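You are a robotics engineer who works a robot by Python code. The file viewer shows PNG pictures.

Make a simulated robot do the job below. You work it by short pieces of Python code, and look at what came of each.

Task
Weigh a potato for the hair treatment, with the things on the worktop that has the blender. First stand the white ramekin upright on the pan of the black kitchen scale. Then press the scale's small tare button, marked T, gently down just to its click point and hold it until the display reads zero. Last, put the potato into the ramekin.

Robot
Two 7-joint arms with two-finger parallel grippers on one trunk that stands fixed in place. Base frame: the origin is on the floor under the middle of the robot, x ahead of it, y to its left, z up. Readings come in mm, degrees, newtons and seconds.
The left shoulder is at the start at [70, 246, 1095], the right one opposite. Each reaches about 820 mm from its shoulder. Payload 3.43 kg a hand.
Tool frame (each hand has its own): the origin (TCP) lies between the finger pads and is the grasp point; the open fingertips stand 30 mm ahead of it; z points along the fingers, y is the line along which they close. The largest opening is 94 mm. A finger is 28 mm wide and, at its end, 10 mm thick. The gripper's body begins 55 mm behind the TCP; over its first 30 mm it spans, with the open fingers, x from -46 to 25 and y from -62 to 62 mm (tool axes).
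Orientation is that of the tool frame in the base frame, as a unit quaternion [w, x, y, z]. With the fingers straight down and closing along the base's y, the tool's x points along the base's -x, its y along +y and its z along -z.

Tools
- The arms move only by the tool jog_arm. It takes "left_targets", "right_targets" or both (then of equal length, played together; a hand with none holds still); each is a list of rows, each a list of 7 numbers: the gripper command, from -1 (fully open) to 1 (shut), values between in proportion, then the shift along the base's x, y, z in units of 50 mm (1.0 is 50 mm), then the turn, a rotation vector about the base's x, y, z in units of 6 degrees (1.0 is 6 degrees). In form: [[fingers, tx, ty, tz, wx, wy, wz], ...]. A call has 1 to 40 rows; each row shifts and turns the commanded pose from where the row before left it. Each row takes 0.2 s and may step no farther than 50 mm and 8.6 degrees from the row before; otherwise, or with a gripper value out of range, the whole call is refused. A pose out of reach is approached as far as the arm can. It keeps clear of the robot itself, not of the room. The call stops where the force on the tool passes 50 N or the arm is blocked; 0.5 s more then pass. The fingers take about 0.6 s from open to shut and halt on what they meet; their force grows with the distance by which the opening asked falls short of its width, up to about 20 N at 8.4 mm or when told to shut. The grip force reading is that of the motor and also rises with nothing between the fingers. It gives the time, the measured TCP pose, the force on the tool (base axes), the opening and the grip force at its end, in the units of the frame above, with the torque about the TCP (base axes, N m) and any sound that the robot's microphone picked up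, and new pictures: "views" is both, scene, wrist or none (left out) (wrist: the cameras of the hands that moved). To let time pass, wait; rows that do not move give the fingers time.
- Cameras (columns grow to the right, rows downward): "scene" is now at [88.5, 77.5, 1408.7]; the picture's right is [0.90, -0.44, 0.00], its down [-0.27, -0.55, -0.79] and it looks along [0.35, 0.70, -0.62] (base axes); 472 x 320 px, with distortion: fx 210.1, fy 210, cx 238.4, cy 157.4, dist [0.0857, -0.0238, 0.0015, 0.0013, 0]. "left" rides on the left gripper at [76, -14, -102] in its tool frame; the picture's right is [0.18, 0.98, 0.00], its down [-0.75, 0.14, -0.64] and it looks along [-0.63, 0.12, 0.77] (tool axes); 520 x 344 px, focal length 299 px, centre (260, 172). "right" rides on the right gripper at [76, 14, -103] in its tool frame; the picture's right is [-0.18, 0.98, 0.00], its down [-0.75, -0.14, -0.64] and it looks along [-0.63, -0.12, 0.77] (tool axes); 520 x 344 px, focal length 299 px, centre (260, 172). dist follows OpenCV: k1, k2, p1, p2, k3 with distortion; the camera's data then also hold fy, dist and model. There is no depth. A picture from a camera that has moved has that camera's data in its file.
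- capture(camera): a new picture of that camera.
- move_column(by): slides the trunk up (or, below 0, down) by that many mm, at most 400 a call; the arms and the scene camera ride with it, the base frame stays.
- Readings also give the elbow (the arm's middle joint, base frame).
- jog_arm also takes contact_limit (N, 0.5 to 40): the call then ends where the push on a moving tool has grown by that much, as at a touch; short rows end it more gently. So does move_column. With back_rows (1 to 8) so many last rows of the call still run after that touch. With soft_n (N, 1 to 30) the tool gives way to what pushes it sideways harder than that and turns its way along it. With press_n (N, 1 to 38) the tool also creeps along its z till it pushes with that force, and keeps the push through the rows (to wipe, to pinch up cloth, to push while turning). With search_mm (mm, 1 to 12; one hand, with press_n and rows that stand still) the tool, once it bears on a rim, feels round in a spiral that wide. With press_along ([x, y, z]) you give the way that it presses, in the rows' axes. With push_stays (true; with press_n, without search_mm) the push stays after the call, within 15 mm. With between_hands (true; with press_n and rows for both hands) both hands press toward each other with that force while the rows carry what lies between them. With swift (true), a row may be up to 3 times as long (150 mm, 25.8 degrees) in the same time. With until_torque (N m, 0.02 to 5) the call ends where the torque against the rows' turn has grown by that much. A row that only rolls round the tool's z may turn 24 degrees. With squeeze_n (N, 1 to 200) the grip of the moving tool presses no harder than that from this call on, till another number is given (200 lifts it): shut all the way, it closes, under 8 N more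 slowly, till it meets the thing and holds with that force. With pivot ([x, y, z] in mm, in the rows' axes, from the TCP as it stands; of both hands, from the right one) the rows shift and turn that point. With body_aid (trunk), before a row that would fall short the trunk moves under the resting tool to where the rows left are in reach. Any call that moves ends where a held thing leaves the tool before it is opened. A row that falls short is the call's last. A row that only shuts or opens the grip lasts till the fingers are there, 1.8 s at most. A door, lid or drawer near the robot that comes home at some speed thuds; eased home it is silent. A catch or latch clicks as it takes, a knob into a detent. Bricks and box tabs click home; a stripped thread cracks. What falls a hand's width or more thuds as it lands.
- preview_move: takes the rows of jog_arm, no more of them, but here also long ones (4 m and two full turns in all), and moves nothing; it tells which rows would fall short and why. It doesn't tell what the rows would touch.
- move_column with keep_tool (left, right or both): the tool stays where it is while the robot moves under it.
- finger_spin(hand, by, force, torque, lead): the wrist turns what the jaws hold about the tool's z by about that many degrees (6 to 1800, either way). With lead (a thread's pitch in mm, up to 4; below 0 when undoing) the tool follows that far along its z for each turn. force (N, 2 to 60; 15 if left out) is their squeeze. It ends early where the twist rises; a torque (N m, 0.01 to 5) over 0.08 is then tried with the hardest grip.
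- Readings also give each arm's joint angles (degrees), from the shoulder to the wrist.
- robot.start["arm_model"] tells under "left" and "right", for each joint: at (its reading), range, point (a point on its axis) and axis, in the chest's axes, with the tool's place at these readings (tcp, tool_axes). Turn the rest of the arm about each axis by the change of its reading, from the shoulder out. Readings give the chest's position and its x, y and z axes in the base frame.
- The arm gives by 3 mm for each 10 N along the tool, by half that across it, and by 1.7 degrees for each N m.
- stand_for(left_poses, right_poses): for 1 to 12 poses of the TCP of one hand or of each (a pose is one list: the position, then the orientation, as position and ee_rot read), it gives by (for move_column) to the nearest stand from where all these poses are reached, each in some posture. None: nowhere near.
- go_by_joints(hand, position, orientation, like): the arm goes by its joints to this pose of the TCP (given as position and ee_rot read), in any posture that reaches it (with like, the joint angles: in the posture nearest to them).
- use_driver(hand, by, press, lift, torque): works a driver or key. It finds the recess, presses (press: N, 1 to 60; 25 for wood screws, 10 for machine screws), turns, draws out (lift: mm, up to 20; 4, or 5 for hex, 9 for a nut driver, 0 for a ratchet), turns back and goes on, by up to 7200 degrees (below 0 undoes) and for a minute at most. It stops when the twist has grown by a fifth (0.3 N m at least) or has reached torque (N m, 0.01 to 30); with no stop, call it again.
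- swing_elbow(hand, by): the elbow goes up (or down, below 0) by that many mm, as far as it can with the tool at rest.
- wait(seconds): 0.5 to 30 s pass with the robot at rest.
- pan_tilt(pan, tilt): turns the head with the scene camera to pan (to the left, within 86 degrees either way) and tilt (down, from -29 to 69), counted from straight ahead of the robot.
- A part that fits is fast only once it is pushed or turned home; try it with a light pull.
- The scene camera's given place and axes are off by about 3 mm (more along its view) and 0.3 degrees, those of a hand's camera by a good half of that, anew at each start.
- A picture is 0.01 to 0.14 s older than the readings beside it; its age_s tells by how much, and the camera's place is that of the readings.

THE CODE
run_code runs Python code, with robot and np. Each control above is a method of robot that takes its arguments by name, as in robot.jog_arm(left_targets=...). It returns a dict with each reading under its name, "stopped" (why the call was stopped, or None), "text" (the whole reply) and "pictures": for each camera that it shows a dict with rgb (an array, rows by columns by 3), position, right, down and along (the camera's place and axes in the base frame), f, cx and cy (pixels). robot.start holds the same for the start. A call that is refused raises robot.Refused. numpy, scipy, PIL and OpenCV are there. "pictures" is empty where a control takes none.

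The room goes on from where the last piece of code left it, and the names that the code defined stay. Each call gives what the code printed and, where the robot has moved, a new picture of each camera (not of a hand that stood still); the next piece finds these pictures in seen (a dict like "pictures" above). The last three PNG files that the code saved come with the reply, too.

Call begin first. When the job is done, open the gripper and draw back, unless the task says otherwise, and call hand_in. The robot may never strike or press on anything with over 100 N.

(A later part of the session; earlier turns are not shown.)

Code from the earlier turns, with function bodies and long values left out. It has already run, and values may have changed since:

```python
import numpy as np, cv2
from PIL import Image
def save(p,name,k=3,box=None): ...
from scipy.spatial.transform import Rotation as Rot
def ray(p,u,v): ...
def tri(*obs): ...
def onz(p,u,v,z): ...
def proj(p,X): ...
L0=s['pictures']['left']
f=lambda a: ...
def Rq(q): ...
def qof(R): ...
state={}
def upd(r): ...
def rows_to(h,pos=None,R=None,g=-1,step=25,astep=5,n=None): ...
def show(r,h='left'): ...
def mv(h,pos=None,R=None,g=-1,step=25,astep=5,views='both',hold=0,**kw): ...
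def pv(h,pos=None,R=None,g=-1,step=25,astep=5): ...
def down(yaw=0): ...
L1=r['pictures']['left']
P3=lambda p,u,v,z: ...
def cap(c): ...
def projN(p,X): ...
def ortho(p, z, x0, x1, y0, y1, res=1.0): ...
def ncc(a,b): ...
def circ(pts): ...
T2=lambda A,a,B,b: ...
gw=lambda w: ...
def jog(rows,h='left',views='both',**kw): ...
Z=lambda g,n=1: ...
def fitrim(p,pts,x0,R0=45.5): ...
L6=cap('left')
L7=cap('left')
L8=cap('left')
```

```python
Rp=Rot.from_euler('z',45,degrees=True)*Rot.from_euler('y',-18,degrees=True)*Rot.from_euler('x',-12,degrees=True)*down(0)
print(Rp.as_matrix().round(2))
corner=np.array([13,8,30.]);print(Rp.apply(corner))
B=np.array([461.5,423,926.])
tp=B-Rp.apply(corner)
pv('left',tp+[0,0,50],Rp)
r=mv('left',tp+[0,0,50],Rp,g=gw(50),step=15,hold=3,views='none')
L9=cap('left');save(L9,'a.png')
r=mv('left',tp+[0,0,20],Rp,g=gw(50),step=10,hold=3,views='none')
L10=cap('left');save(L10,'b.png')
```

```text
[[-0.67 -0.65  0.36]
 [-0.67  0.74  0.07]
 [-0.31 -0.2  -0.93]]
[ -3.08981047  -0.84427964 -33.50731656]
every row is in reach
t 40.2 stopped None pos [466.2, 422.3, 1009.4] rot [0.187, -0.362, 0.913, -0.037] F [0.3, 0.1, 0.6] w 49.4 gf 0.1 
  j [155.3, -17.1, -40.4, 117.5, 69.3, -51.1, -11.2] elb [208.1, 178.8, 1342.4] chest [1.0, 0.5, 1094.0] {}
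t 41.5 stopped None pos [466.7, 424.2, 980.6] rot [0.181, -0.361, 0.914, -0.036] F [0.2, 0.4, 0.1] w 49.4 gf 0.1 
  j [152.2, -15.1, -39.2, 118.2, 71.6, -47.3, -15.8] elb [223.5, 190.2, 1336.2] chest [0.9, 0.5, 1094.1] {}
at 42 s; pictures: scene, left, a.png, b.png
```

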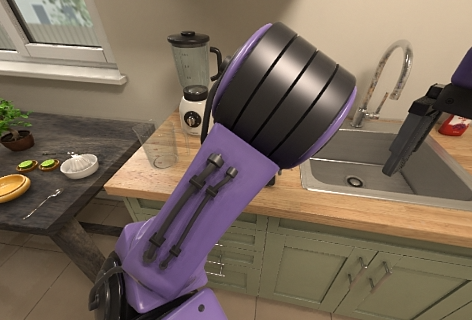

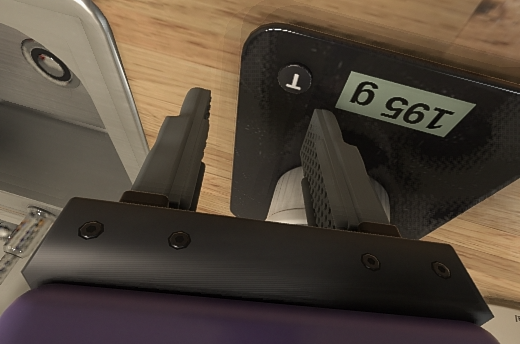

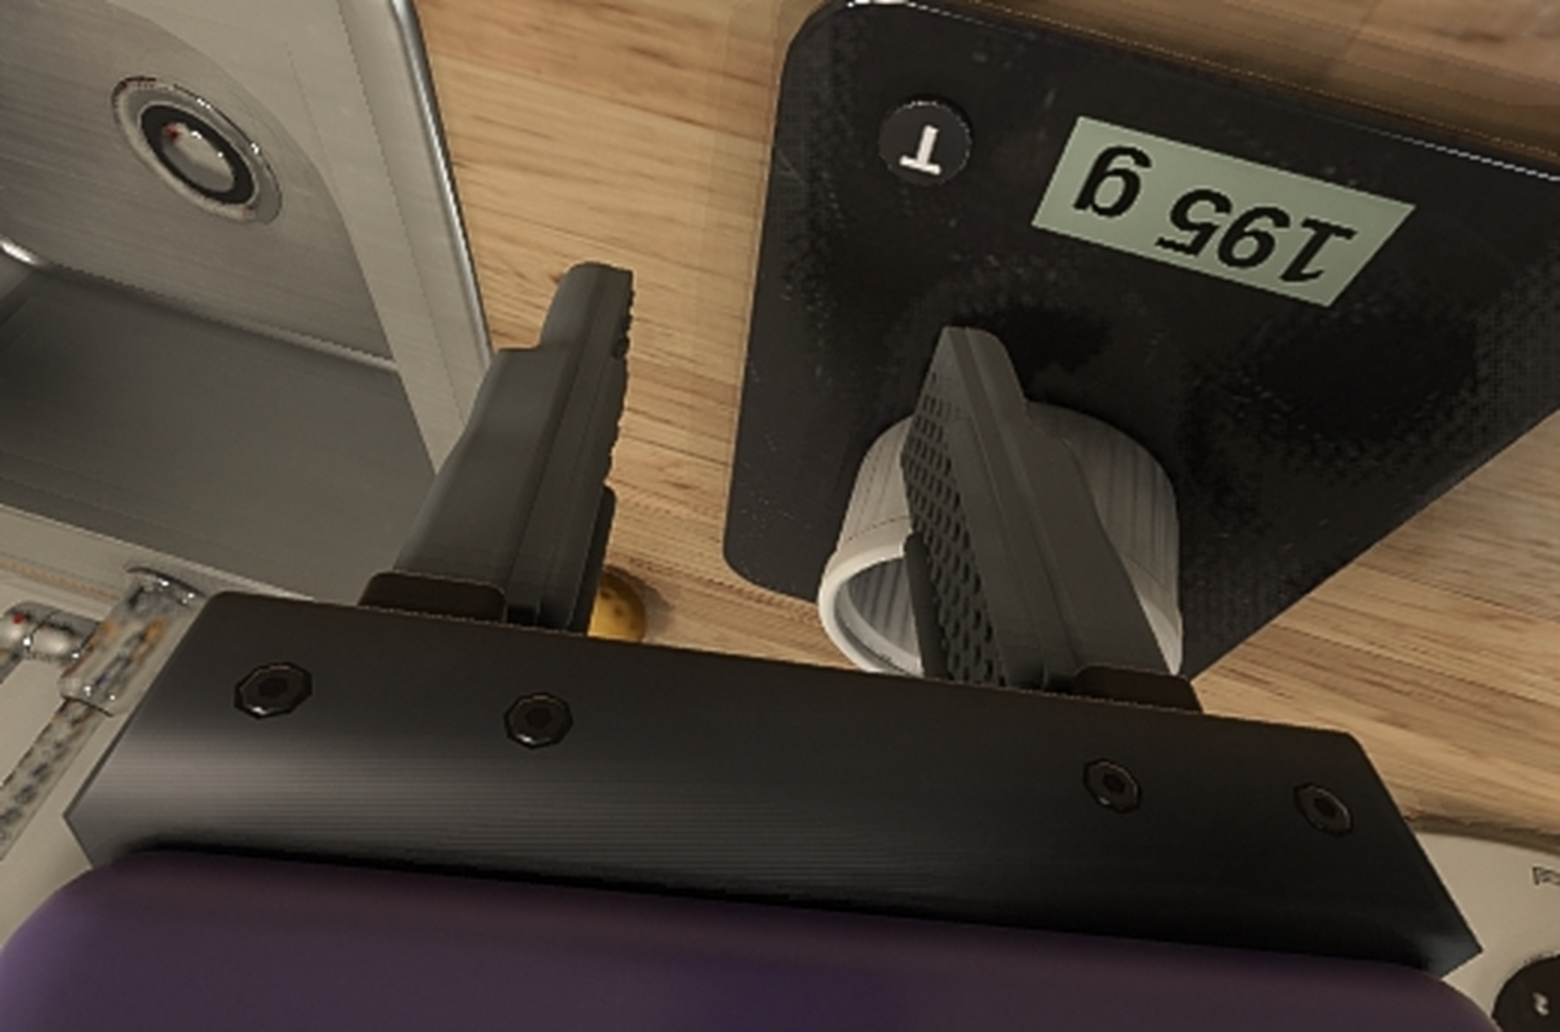

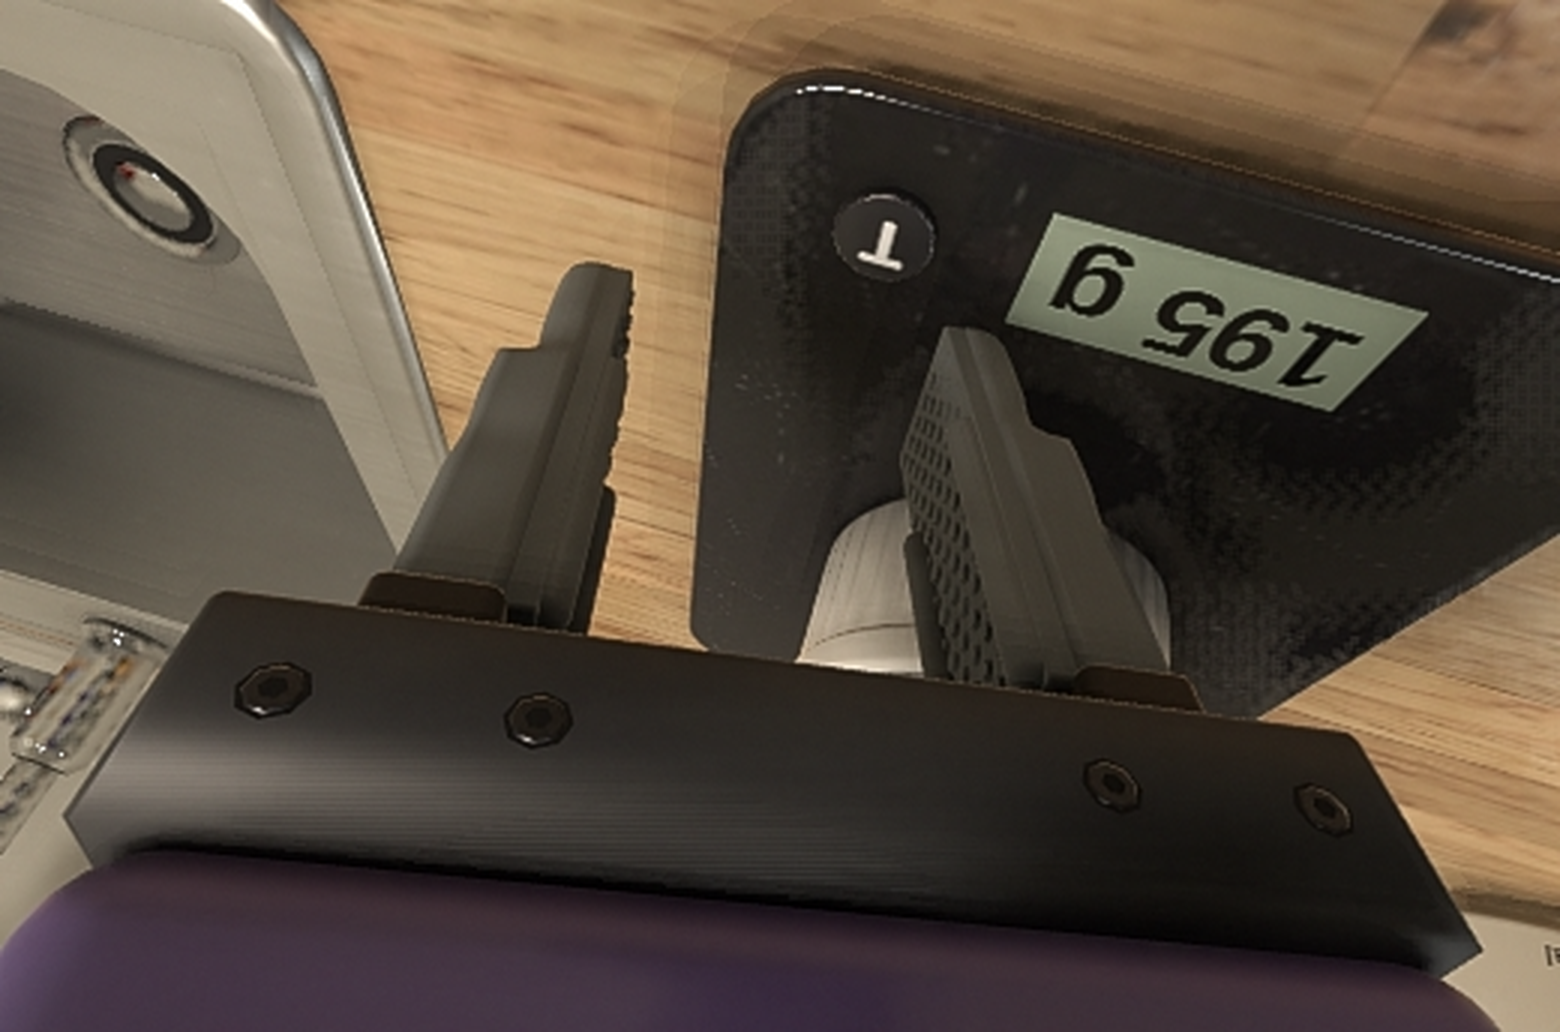

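```python
ob=[(L7,f(667),f(293)),(L9,f(925),f(143)),(L10,f(885),f(239)),(L6,f(386),f(6)),(L0,f(648),f(215))]
print(tri(*ob),tri(*ob[:4]))
print('disp corner',tri((L7,f(764),f(278)),(L8,f(879),f(307)),(L9,f(1032),f(225)),(L10,f(1007),f(322)),(L0,f(700),f(209))))
for z in(922,924,926,928): print(z,[onz(*o,z) for o in ob])
print(np.linalg.norm(P3(L10,834,232,926)-P3(L10,935,240,926)))
r=jog(Z(1,5),views='none')
r=mv('left',tp+[0,0,8],Rp,g=1,step=4,hold=3,contact_limit=3)
L11=cap('left');save(L11,'a.png')
p,R=state['left'];print(p+R.apply(corner),proj(L11,p+R.apply(corner))*3+1)
```

```text
(array([459.9, 423.1, 931. ]), [1.6, 2.0, 0.3, 1.6, 2.5]) (array([460.7, 423.9, 929.9]), [1.9, 1.7, 0.1, 0.5])
disp corner (array([450.2, 447.7, 932.3]), [2.1, 0.9, 1.7, 0.7, 1.9])
922 [array([462.6, 422.8, 922. ]), array([466.3, 428.2, 922. ]), array([465.4, 428.3, 922. ]), array([462.6, 422.3, 922. ]), array([462.7, 420. , 922. ])]
924 [array([461.6, 422.9, 924. ]), array([465.3, 427.3, 924. ]), array([464.2, 427.2, 924. ]), array([462.1, 422.8, 924. ]), array([461.9, 420.2, 924. ])]
926 [array([460.6, 423. , 926. ]), array([464.4, 426.4, 926. ]), array([463.1, 426.1, 926. ]), array([461.6, 423.3, 926. ]), array([461.1, 420.3, 926. ])]
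928 [array([459.6, 423.1, 928. ]), array([463.4, 425.4, 928. ]), array([461.9, 425. , 928. ]), array([461.1, 423.8, 928. ]), array([460.2, 420.5, 928. ])]
17.670880000724335
t 43.1 stopped None pos [466.9, 424.3, 980.5] rot [0.181, -0.361, 0.914, -0.036] F [0.0, 0.1, -0.1] w 0.0 gf 14.4 
  j [152.1, -15.0, -39.2, 118.1, 71.6, -47.2, -15.8] elb [223.5, 190.2, 1336.2] chest [0.9, 0.5, 1094.1] {}
t 44.7 stopped None pos [463.6, 424.6, 964.8] rot [0.181, -0.361, 0.914, -0.036] F [0.2, 0.5, 0.1] w 0.0 gf 14.7 
  j [151.5, -13.7, -38.2, 119.3, 72.5, -44.5, -18.9] elb [225.5, 193.2, 1336.3] chest [1.0, 0.6, 1094.1] {}
[460.37313273 423.69011437 931.30732265] [842.64026812 302.50043906]
at 45 s; pictures: scene, left, a.png
```

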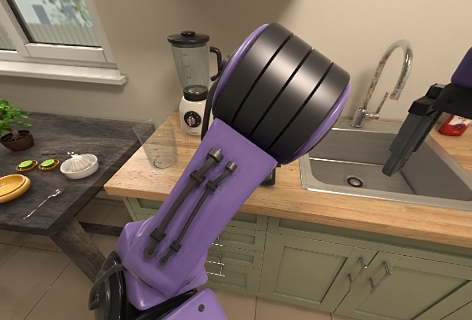

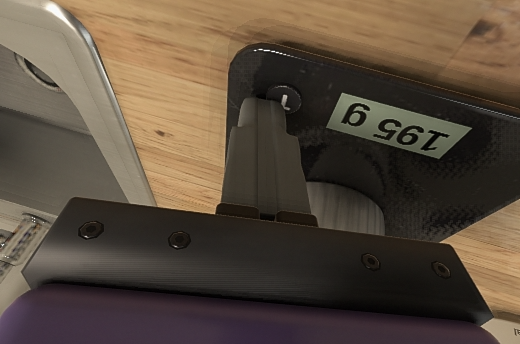

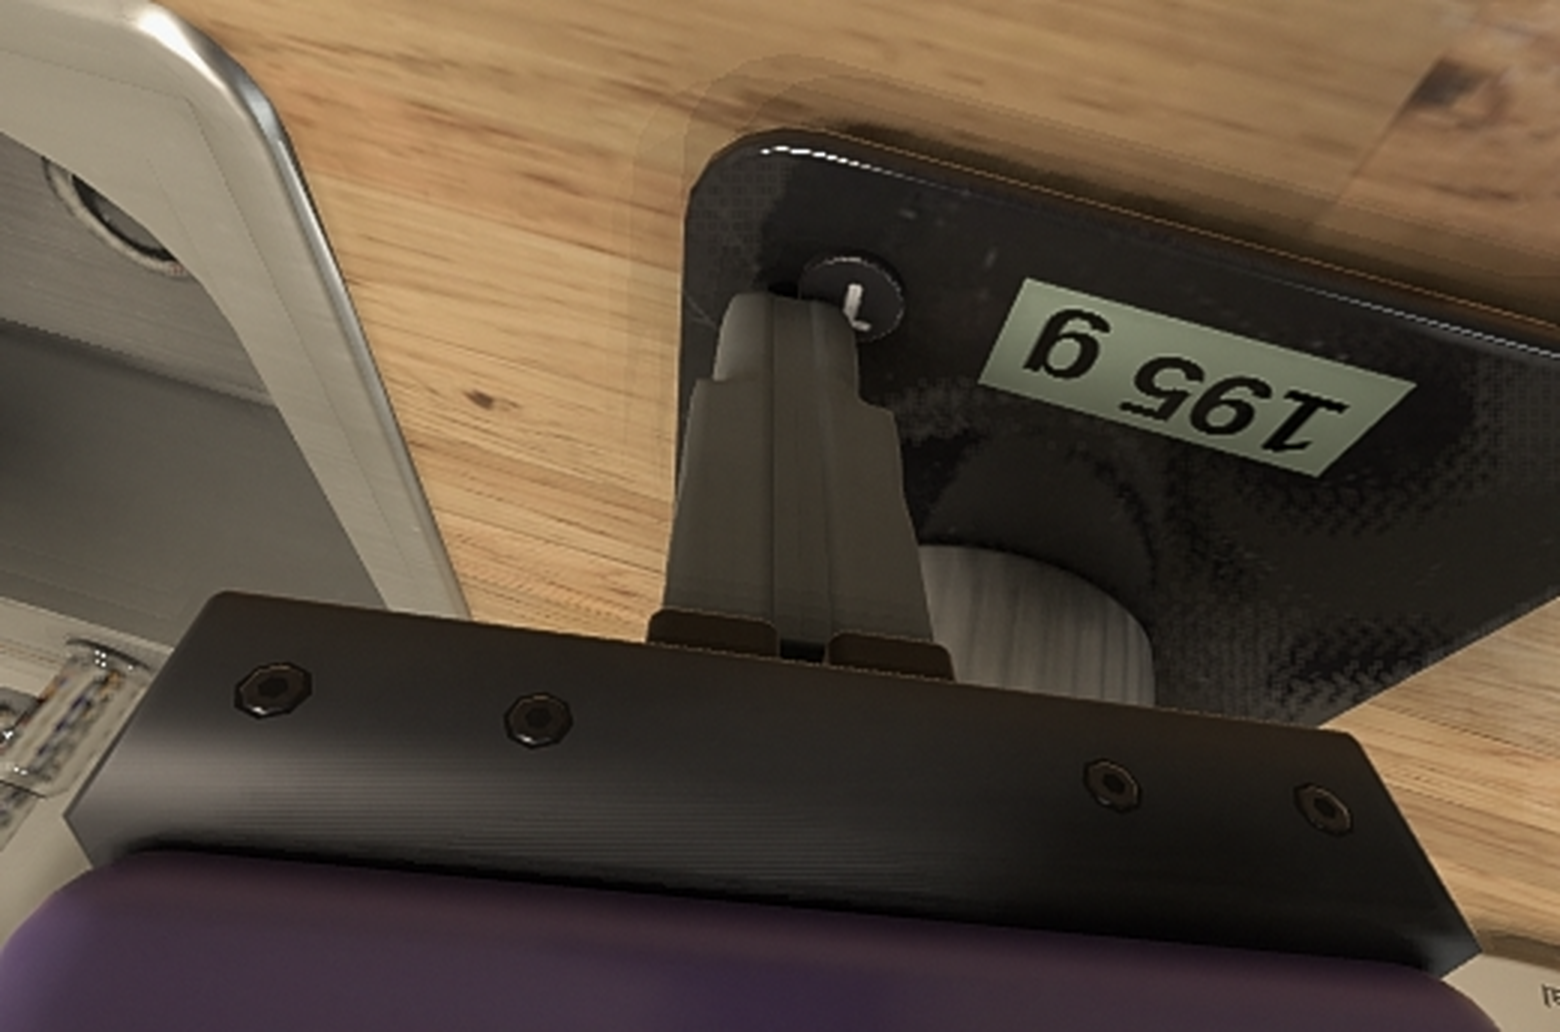

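```python
def brief(r):
    keys=[k for k in r if k not in known]
    print(r['time'],r['left_position'],'F',r['left_force'],r['stopped'],{k:r[k] for k in keys})
known=set(r.keys())
print(known)
def step(d,n=4,**kw):
    r=robot.jog_arm(left_targets=[[1,d[0]/50,d[1]/50,d[2]/50,0,0,0]]+Z(1,n),views='none',**kw);upd(r);brief(r);return r
r=step([-1.2,1.2,0],6)
F0=r['left_force'][2]
for i in range(14):
    r=step([0,0,-.5])
    if r['left_force'][2]-F0>0.8: break
L12=cap('left');save(L12,'a.png',5,(200,40,500,200))
```

```text
{'time', 'left_joint angles', 'right_grasp_force', 'right_joint angles', 'left_position', 'right_position', 'pictures', 'text', 'left_elbow', 'trunk travel left (down, up)', 'right_force', 'left_wrist_torque', 'left_grasp_force', 'left_force', 'right_width', 'right_wrist_torque', 'left_mean force', 'left_width', "left joints allow a turn about the tool's z of", 'right_mean force', 'left_ee_rot', 'right_elbow', 'chest axes', 'right_ee_rot', 'head pan, tilt', 'chest position', 'stopped'}
46.2 [461.1, 426.2, 967.1] F [-1.3, -0.7, 0.2] None {}
47.3 [461.1, 426.2, 967.1] F [0.3, -0.2, 0.4] None {}
48.4 [462.9, 426.7, 965.9] F [-0.3, -0.1, 0.9] None {}
49.5 [462.0, 425.9, 964.3] F [0.3, -0.8, -0.3] None {}
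50.6 [462.1, 426.0, 964.3] F [0.3, -0.3, 0.2] None {}
51.7 [462.2, 424.4, 964.3] F [-0.8, 0.3, 0.3] None {}
52.8 [462.5, 425.0, 963.9] F [0.4, 0.4, 1.1] None {}
at 53 s; pictures: scene, a.png
```

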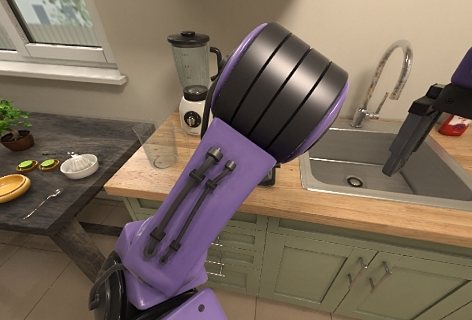

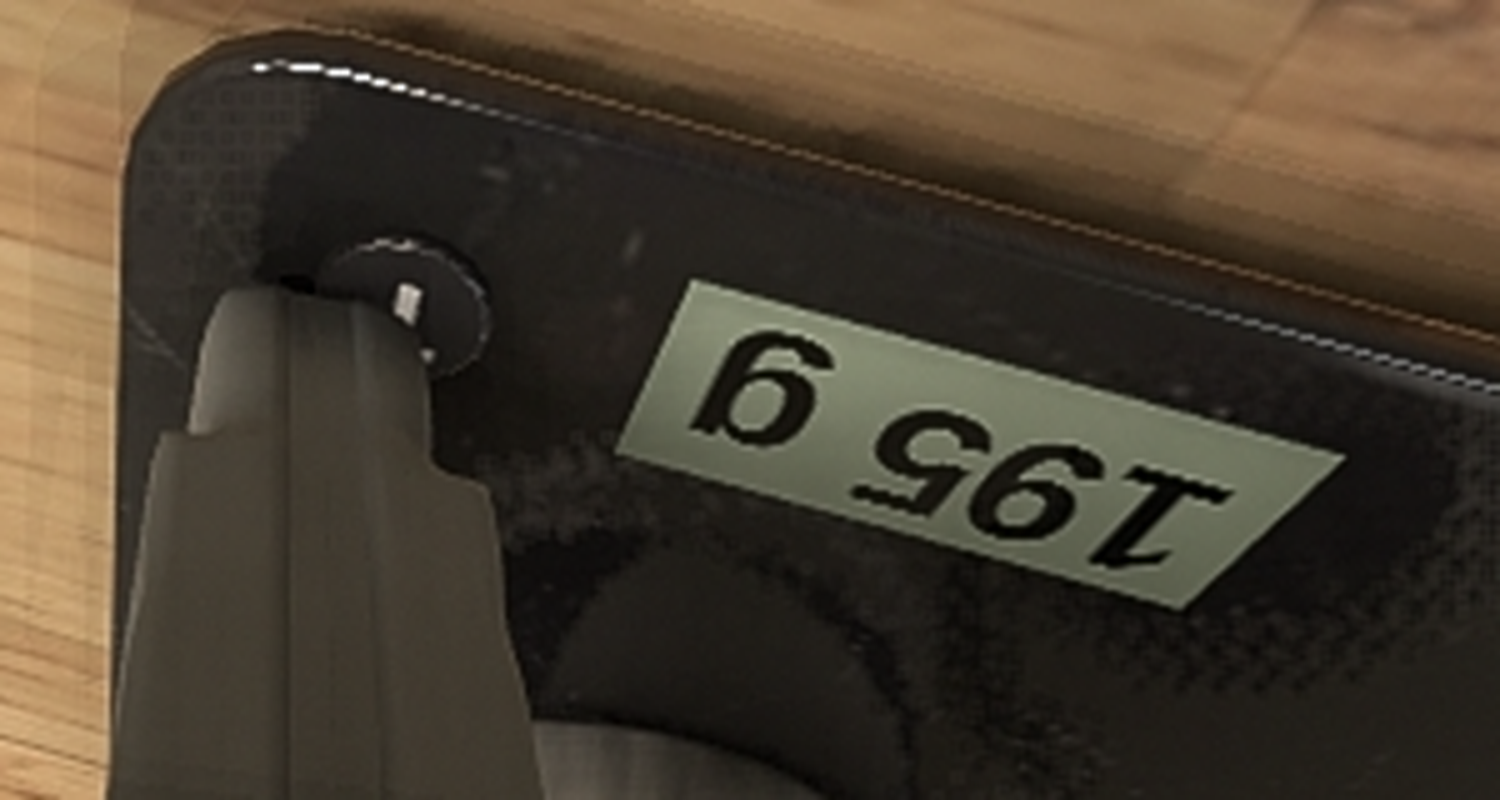

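```python
print(r['left_mean force'])
def brief(r):
    keys=[k for k in r if k not in known]
    print(r['time'],r['left_position'],'F',r['left_force'],'mean',r.get('left_mean force'),r['stopped'],{k:r[k] for k in keys})
r=step([0,0,0],5);print(r['text'])
```

```text
[-0.19, -0.17, 1.3]
54.1 [462.5, 425.0, 963.9] F [-0.1, 0.0, 1.0] mean [0.03, 0.01, 1.38] None {}
time: 54.1
left_position: [462.5, 425.0, 963.9]
left_ee_rot: [0.181, -0.361, 0.914, -0.036]
left_force: [-0.1, 0.0, 1.0]
left_mean force: [0.03, 0.01, 1.38]
left_wrist_torque: [-0.02, 0.03, -0.03]
left_width: 0.0
left_grasp_force: 15.2
left_joint angles: [151.5, -13.4, -38.1, 119.5, 72.6, -44.0, -19.4]
left_elbow: [228.8, 197.0, 1334.8]
right_position: [352.4, 69.6, 1272.9]
right_ee_rot: [0.0, 0.0, 1.0, 0.0]
right_force: [-1.0, -0.2, 0.6]
right_mean force: [-0.04, -0.09, 0.07]
right_wrist_torque: [-0.01, 0.04, -0.01]
right_width: 94.0
right_grasp_force: 0.1
right_joint angles: [149.2, -0.4, 80.3, 64.1, 96.9, 136.4, -162.9]
right_elbow: [221.7, -214.5, 1341.0]
left joints allow a turn about the tool's z of: [200.0, -70.0]
trunk travel left (down, up): [-675.0, 165.0]
chest position: [0.8, 0.4, 1094.1]
chest axes: [[1.0, 0.0, 0.0], [0.0, 1.0, 0.0], [0.0, 0.0, 1.0]]
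head pan, tilt: [54.9, 37.9]
at 54 s; pictures: scene
```

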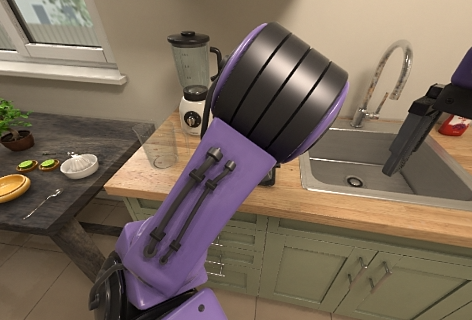

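```python
prev=r['left_mean force'][2]
for i in range(10):
    r=step([0,0,-.25],4)
    Fz=r['left_mean force'][2]
    if [k for k in r if k not in known] or 'click' in r['text'] or Fz>5 or Fz<prev-0.6: break
    prev=Fz
print(r['text'][-300:])
L12=cap('left');save(L12,'a.png',5,(200,40,500,200))
```

```text
55.2 [462.5, 425.0, 963.9] F [0.1, -1.1, 1.5] mean [0.27, -0.25, 1.15] None {}
56.3 [462.5, 425.0, 963.9] F [-0.2, -0.6, 2.4] mean [0.11, 0.38, 1.44] None {}
57.4 [462.5, 425.0, 963.9] F [-0.8, -0.6, 1.0] mean [-0.27, 0.16, 1.36] None {}
58.5 [462.5, 425.0, 963.9] F [1.2, 0.1, 0.6] mean [0.25, 0.1, 1.66] None {}
59.6 [462.5, 425.0, 963.9] F [0.5, -0.3, 1.3] mean [-0.08, -0.09, 0.85] None {}
64.1, 96.9, 136.4, -162.9]
right_elbow: [221.7, -214.5, 1341.0]
left joints allow a turn about the tool's z of: [200.0, -70.0]
trunk travel left (down, up): [-675.0, 165.0]
chest position: [0.8, 0.4, 1094.1]
chest axes: [[1.0, 0.0, 0.0], [0.0, 1.0, 0.0], [0.0, 0.0, 1.0]]
head pan, tilt: [54.9, 37.9]
at 60 s; pictures: scene, a.png
```

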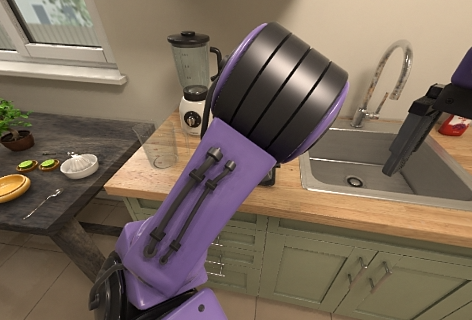

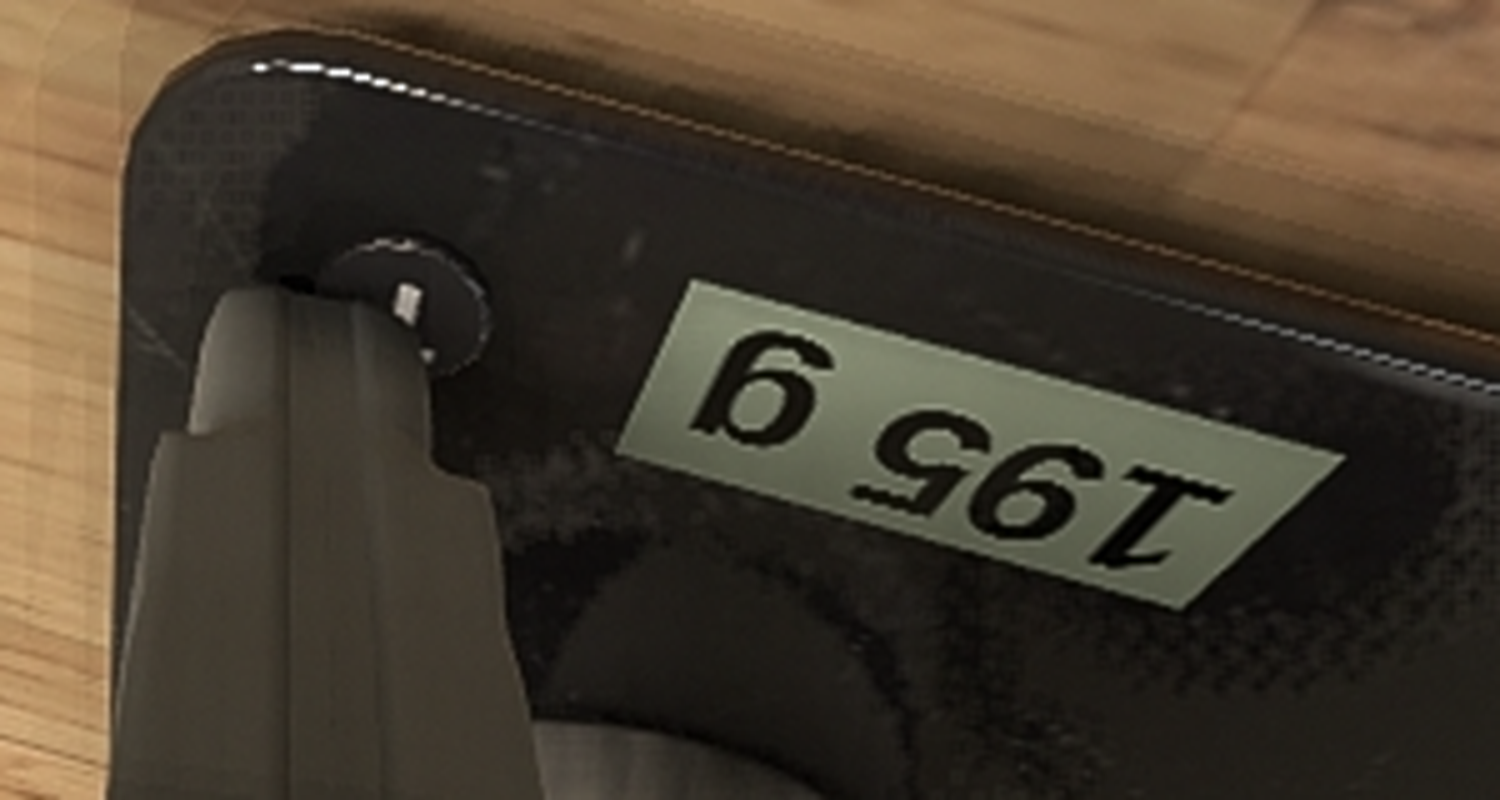

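```python
def press(F,n=8):
    r=robot.jog_arm(left_targets=Z(1,n),views='wrist',press_n=F,press_along=[0,0,-1],push_stays=True);upd(r);brief(r);return r
r=press(2.2)
print(r['text'][-300:])
save(r['pictures']['left'],'a.png',5,(200,40,500,200))
```

```text
61.4 [462.4, 425.5, 962.9] F [0.2, 0.2, 1.5] mean [0.26, 0.13, 1.54] None {'left_still pressing with': 2.2, 'heard': 'click'}
right_elbow: [221.7, -214.5, 1341.0]
left joints allow a turn about the tool's z of: [210.0, -80.0]
trunk travel left (down, up): [-675.0, 165.0]
chest position: [0.8, 0.3, 1094.1]
chest axes: [[1.0, 0.0, 0.0001], [0.0, 1.0, 0.0001], [-0.0001, -0.0001, 1.0]]
head pan, tilt: [54.9, 37.9]
heard: click
at 61 s; pictures: scene, a.png
```

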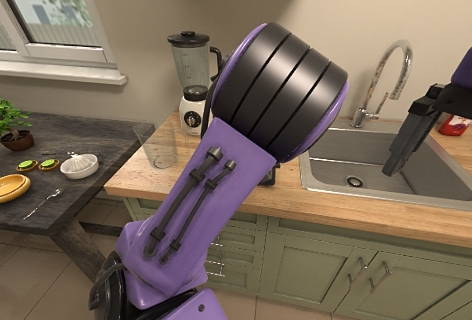

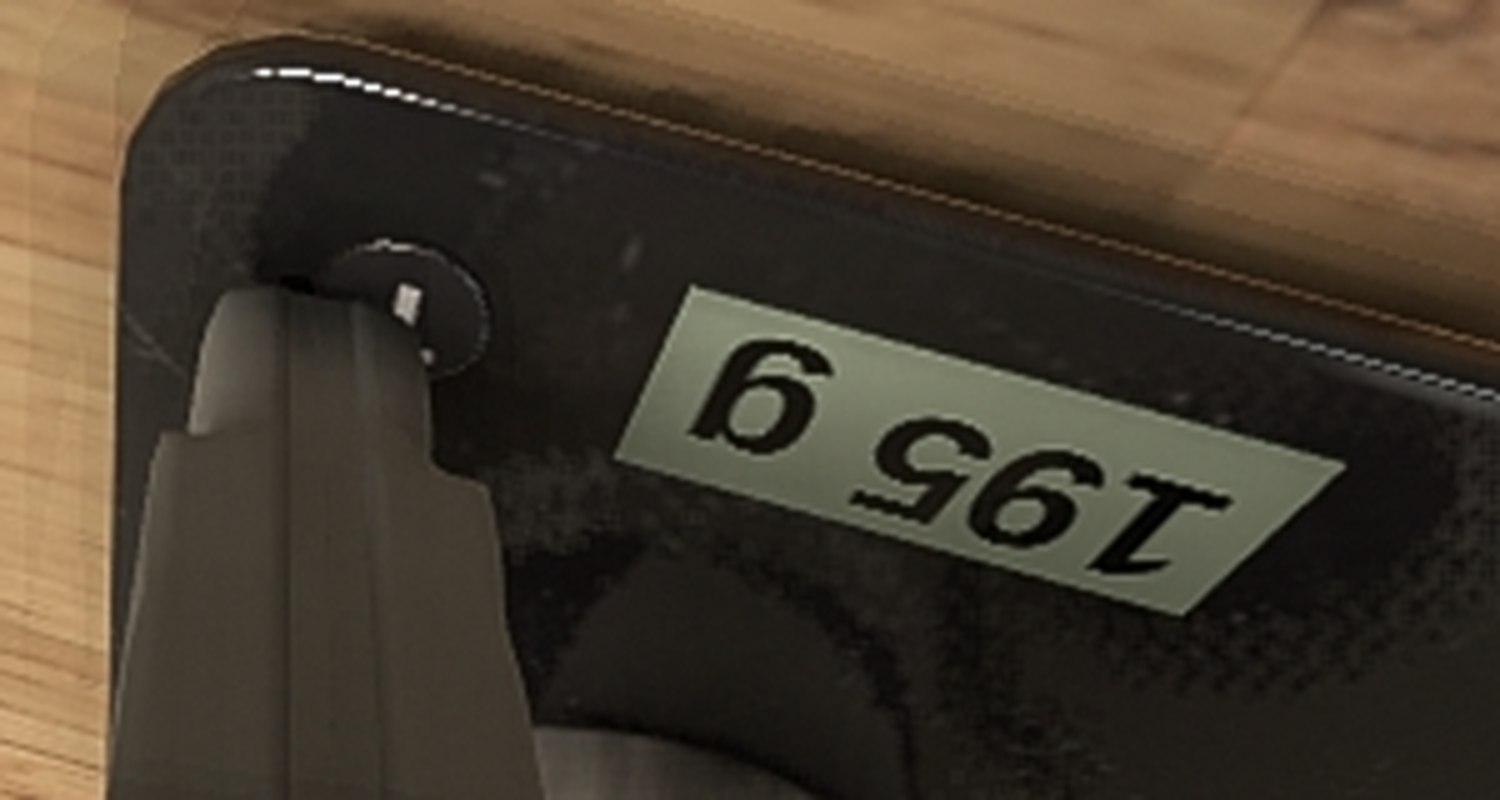

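```python
r=upd(robot.wait(seconds=1.5));brief(r)
L12=cap('left');save(L12,'a.png',5,(200,40,500,200))
```

```text
62.9 [462.4, 425.5, 962.7] F [0.0, 0.4, 2.2] mean [0.48, 0.12, 1.89] None {'left_still pressing with': 2.2}
at 63 s; pictures: scene, a.png
```

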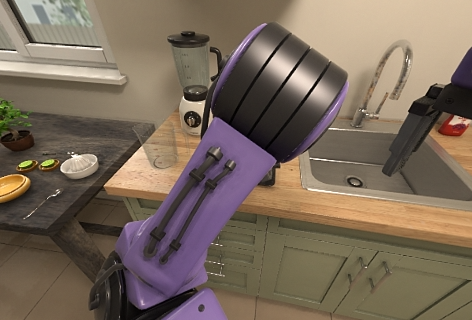

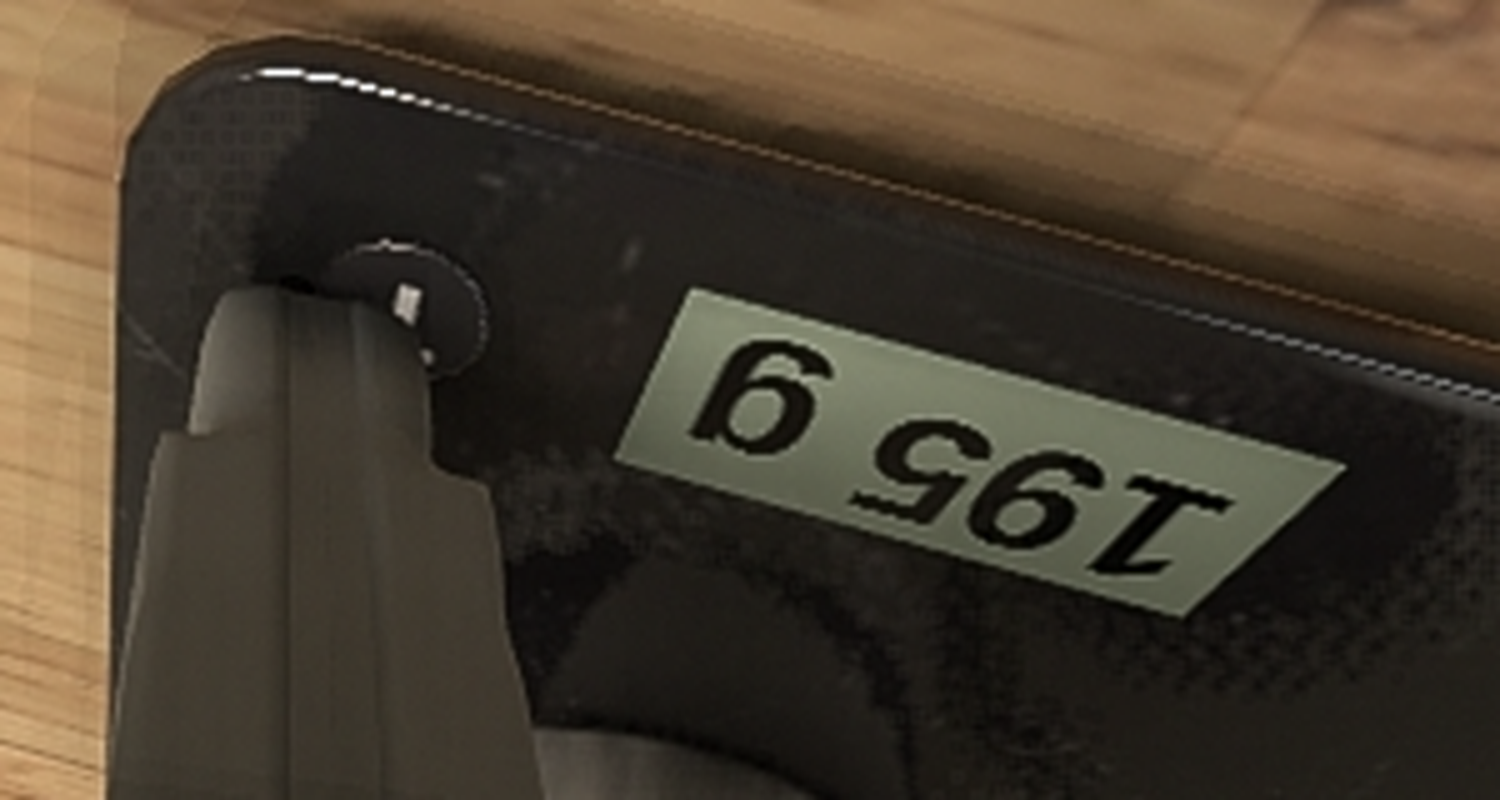

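```python
r=upd(robot.wait(seconds=2));brief(r)
L12=cap('left');save(L12,'a.png',5,(200,40,500,200))
```

```text
64.9 [462.4, 425.5, 962.7] F [0.0, 0.4, 1.9] mean [0.46, 0.07, 1.9] None {'left_still pressing with': 2.2}
at 65 s; pictures: scene, a.png
```

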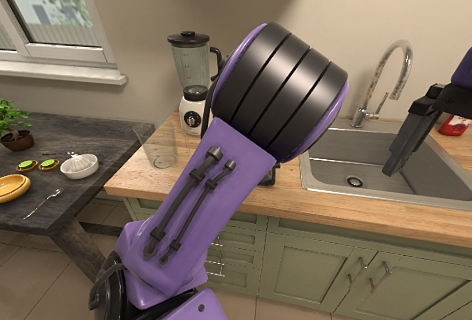

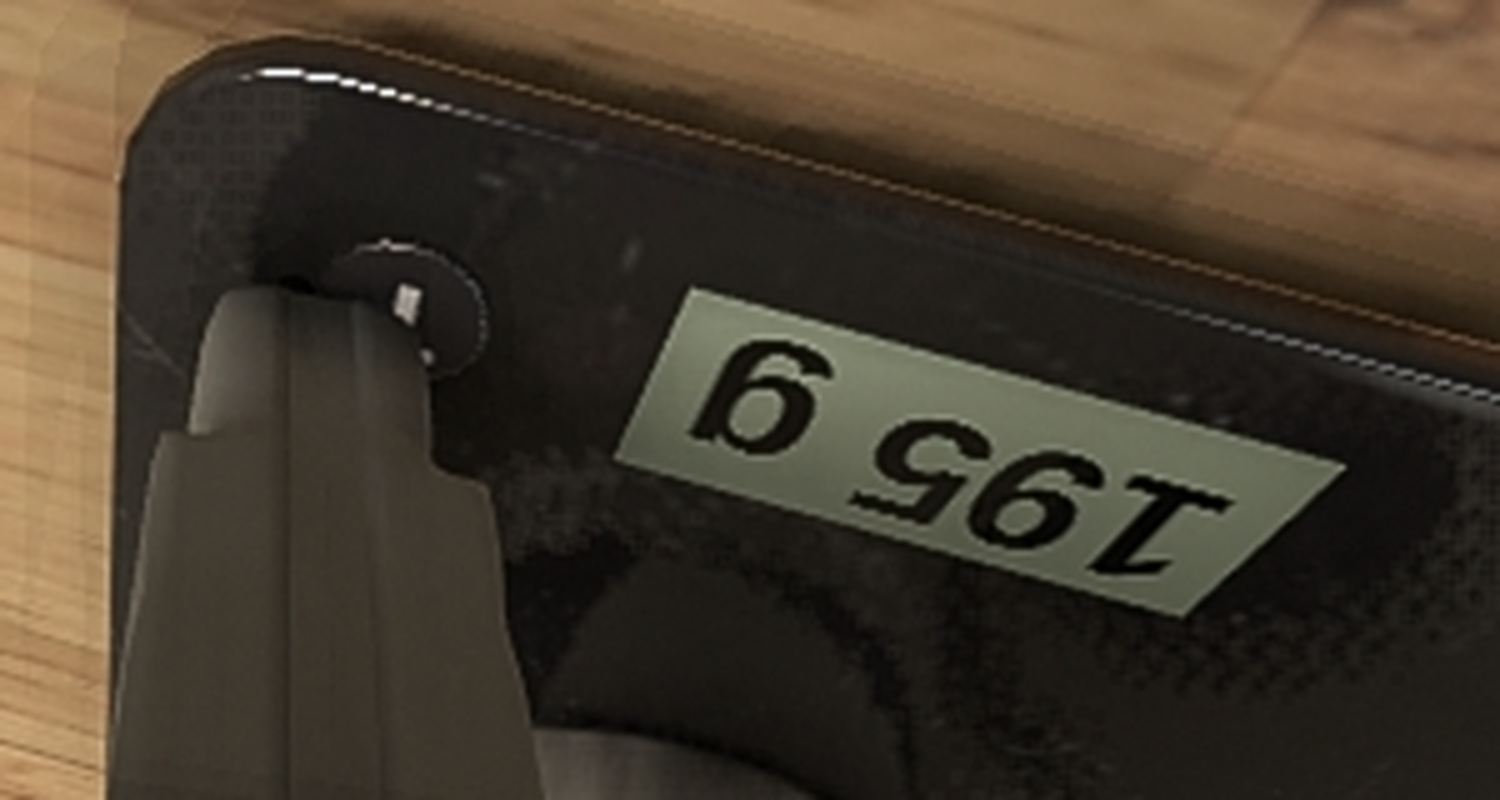

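```python
r=press(3.0)
save(r['pictures']['left'],'a.png',5,(200,40,500,200))
r=upd(robot.wait(seconds=1.5));brief(r)
L12=cap('left');save(L12,'b.png',5,(200,40,500,200))
```

```text
66.7 [462.1, 424.7, 961.6] F [0.7, 1.0, 2.3] mean [0.59, 0.21, 2.49] None {'left_still pressing with': 3}
68.2 [462.1, 424.7, 961.6] F [0.4, 0.3, 3.3] mean [0.63, 0.44, 2.93] None {'left_still pressing with': 3}
at 68 s; pictures: scene, a.png, b.png
```

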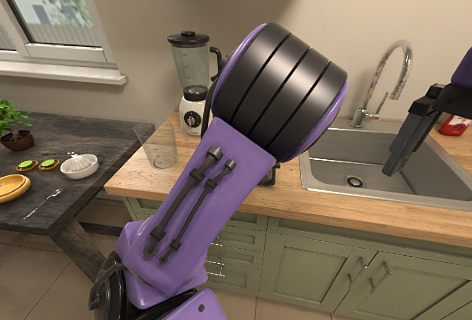

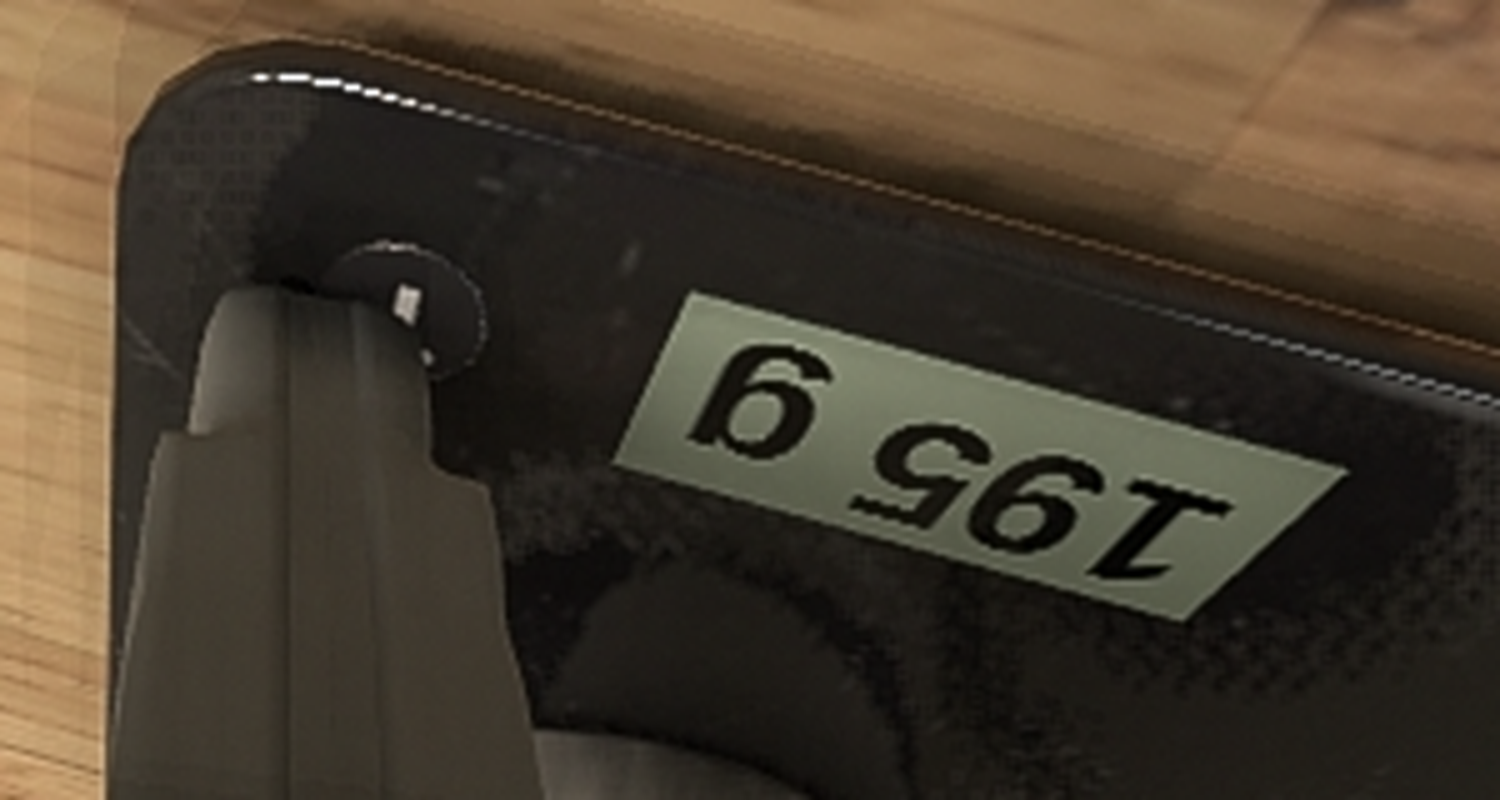

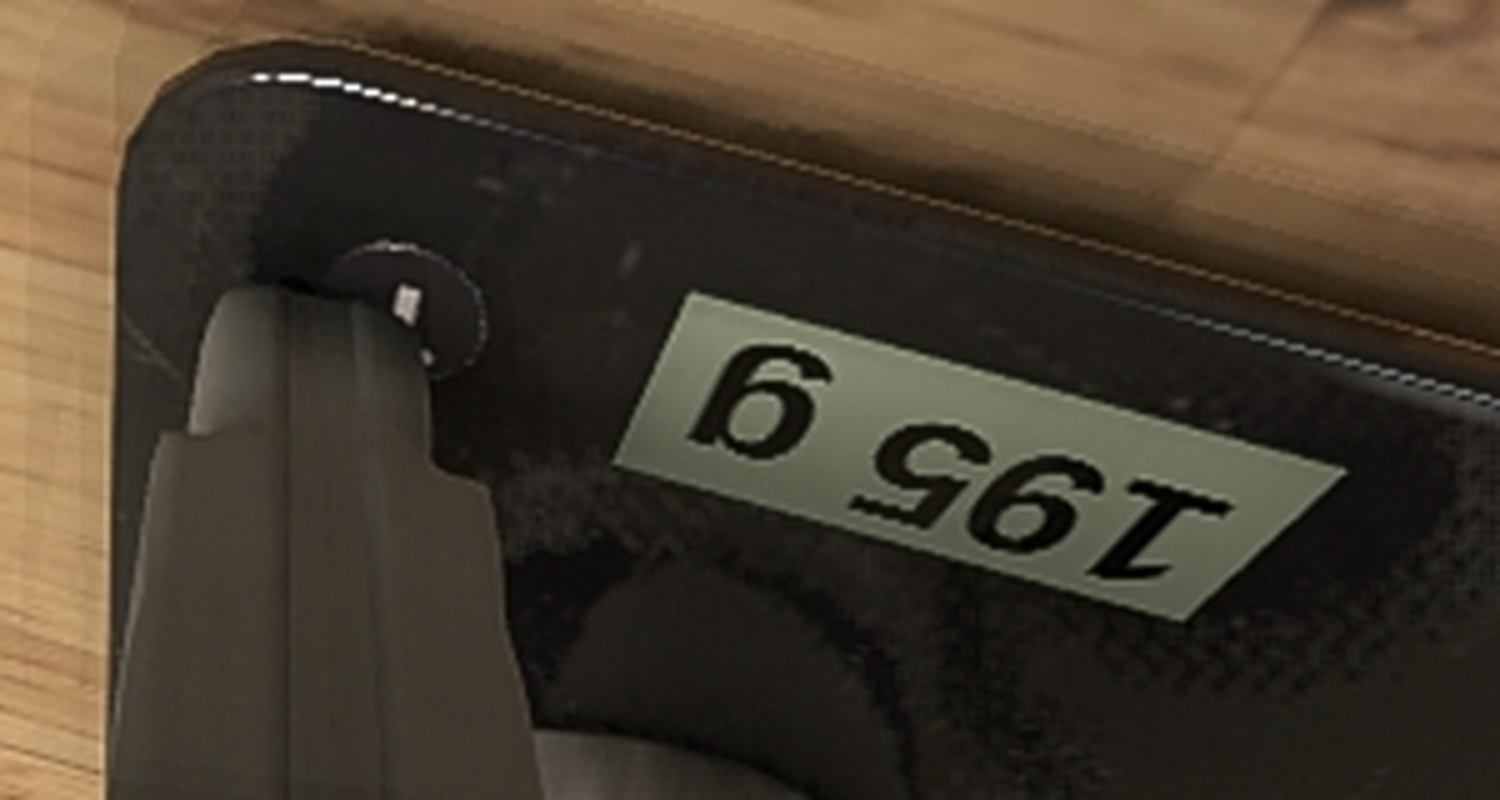

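```python
r=upd(robot.wait(seconds=5));brief(r)
L13=cap('left');save(L13,'a.png',5,(200,40,500,200))
Image.fromarray(np.clip(np.hstack([L['rgb'][75:130,250:315] for L in (L11,L13)]).astype(float)*2.5,0,255).astype(np.uint8)).resize((1560,660),Image.LANCZOS).save('b.png')
```

```text
73.2 [462.0, 424.7, 961.6] F [1.2, 0.7, 2.5] mean [0.65, 0.31, 2.84] None {'left_still pressing with': 3}
at 73 s; pictures: scene, a.png, b.png
```

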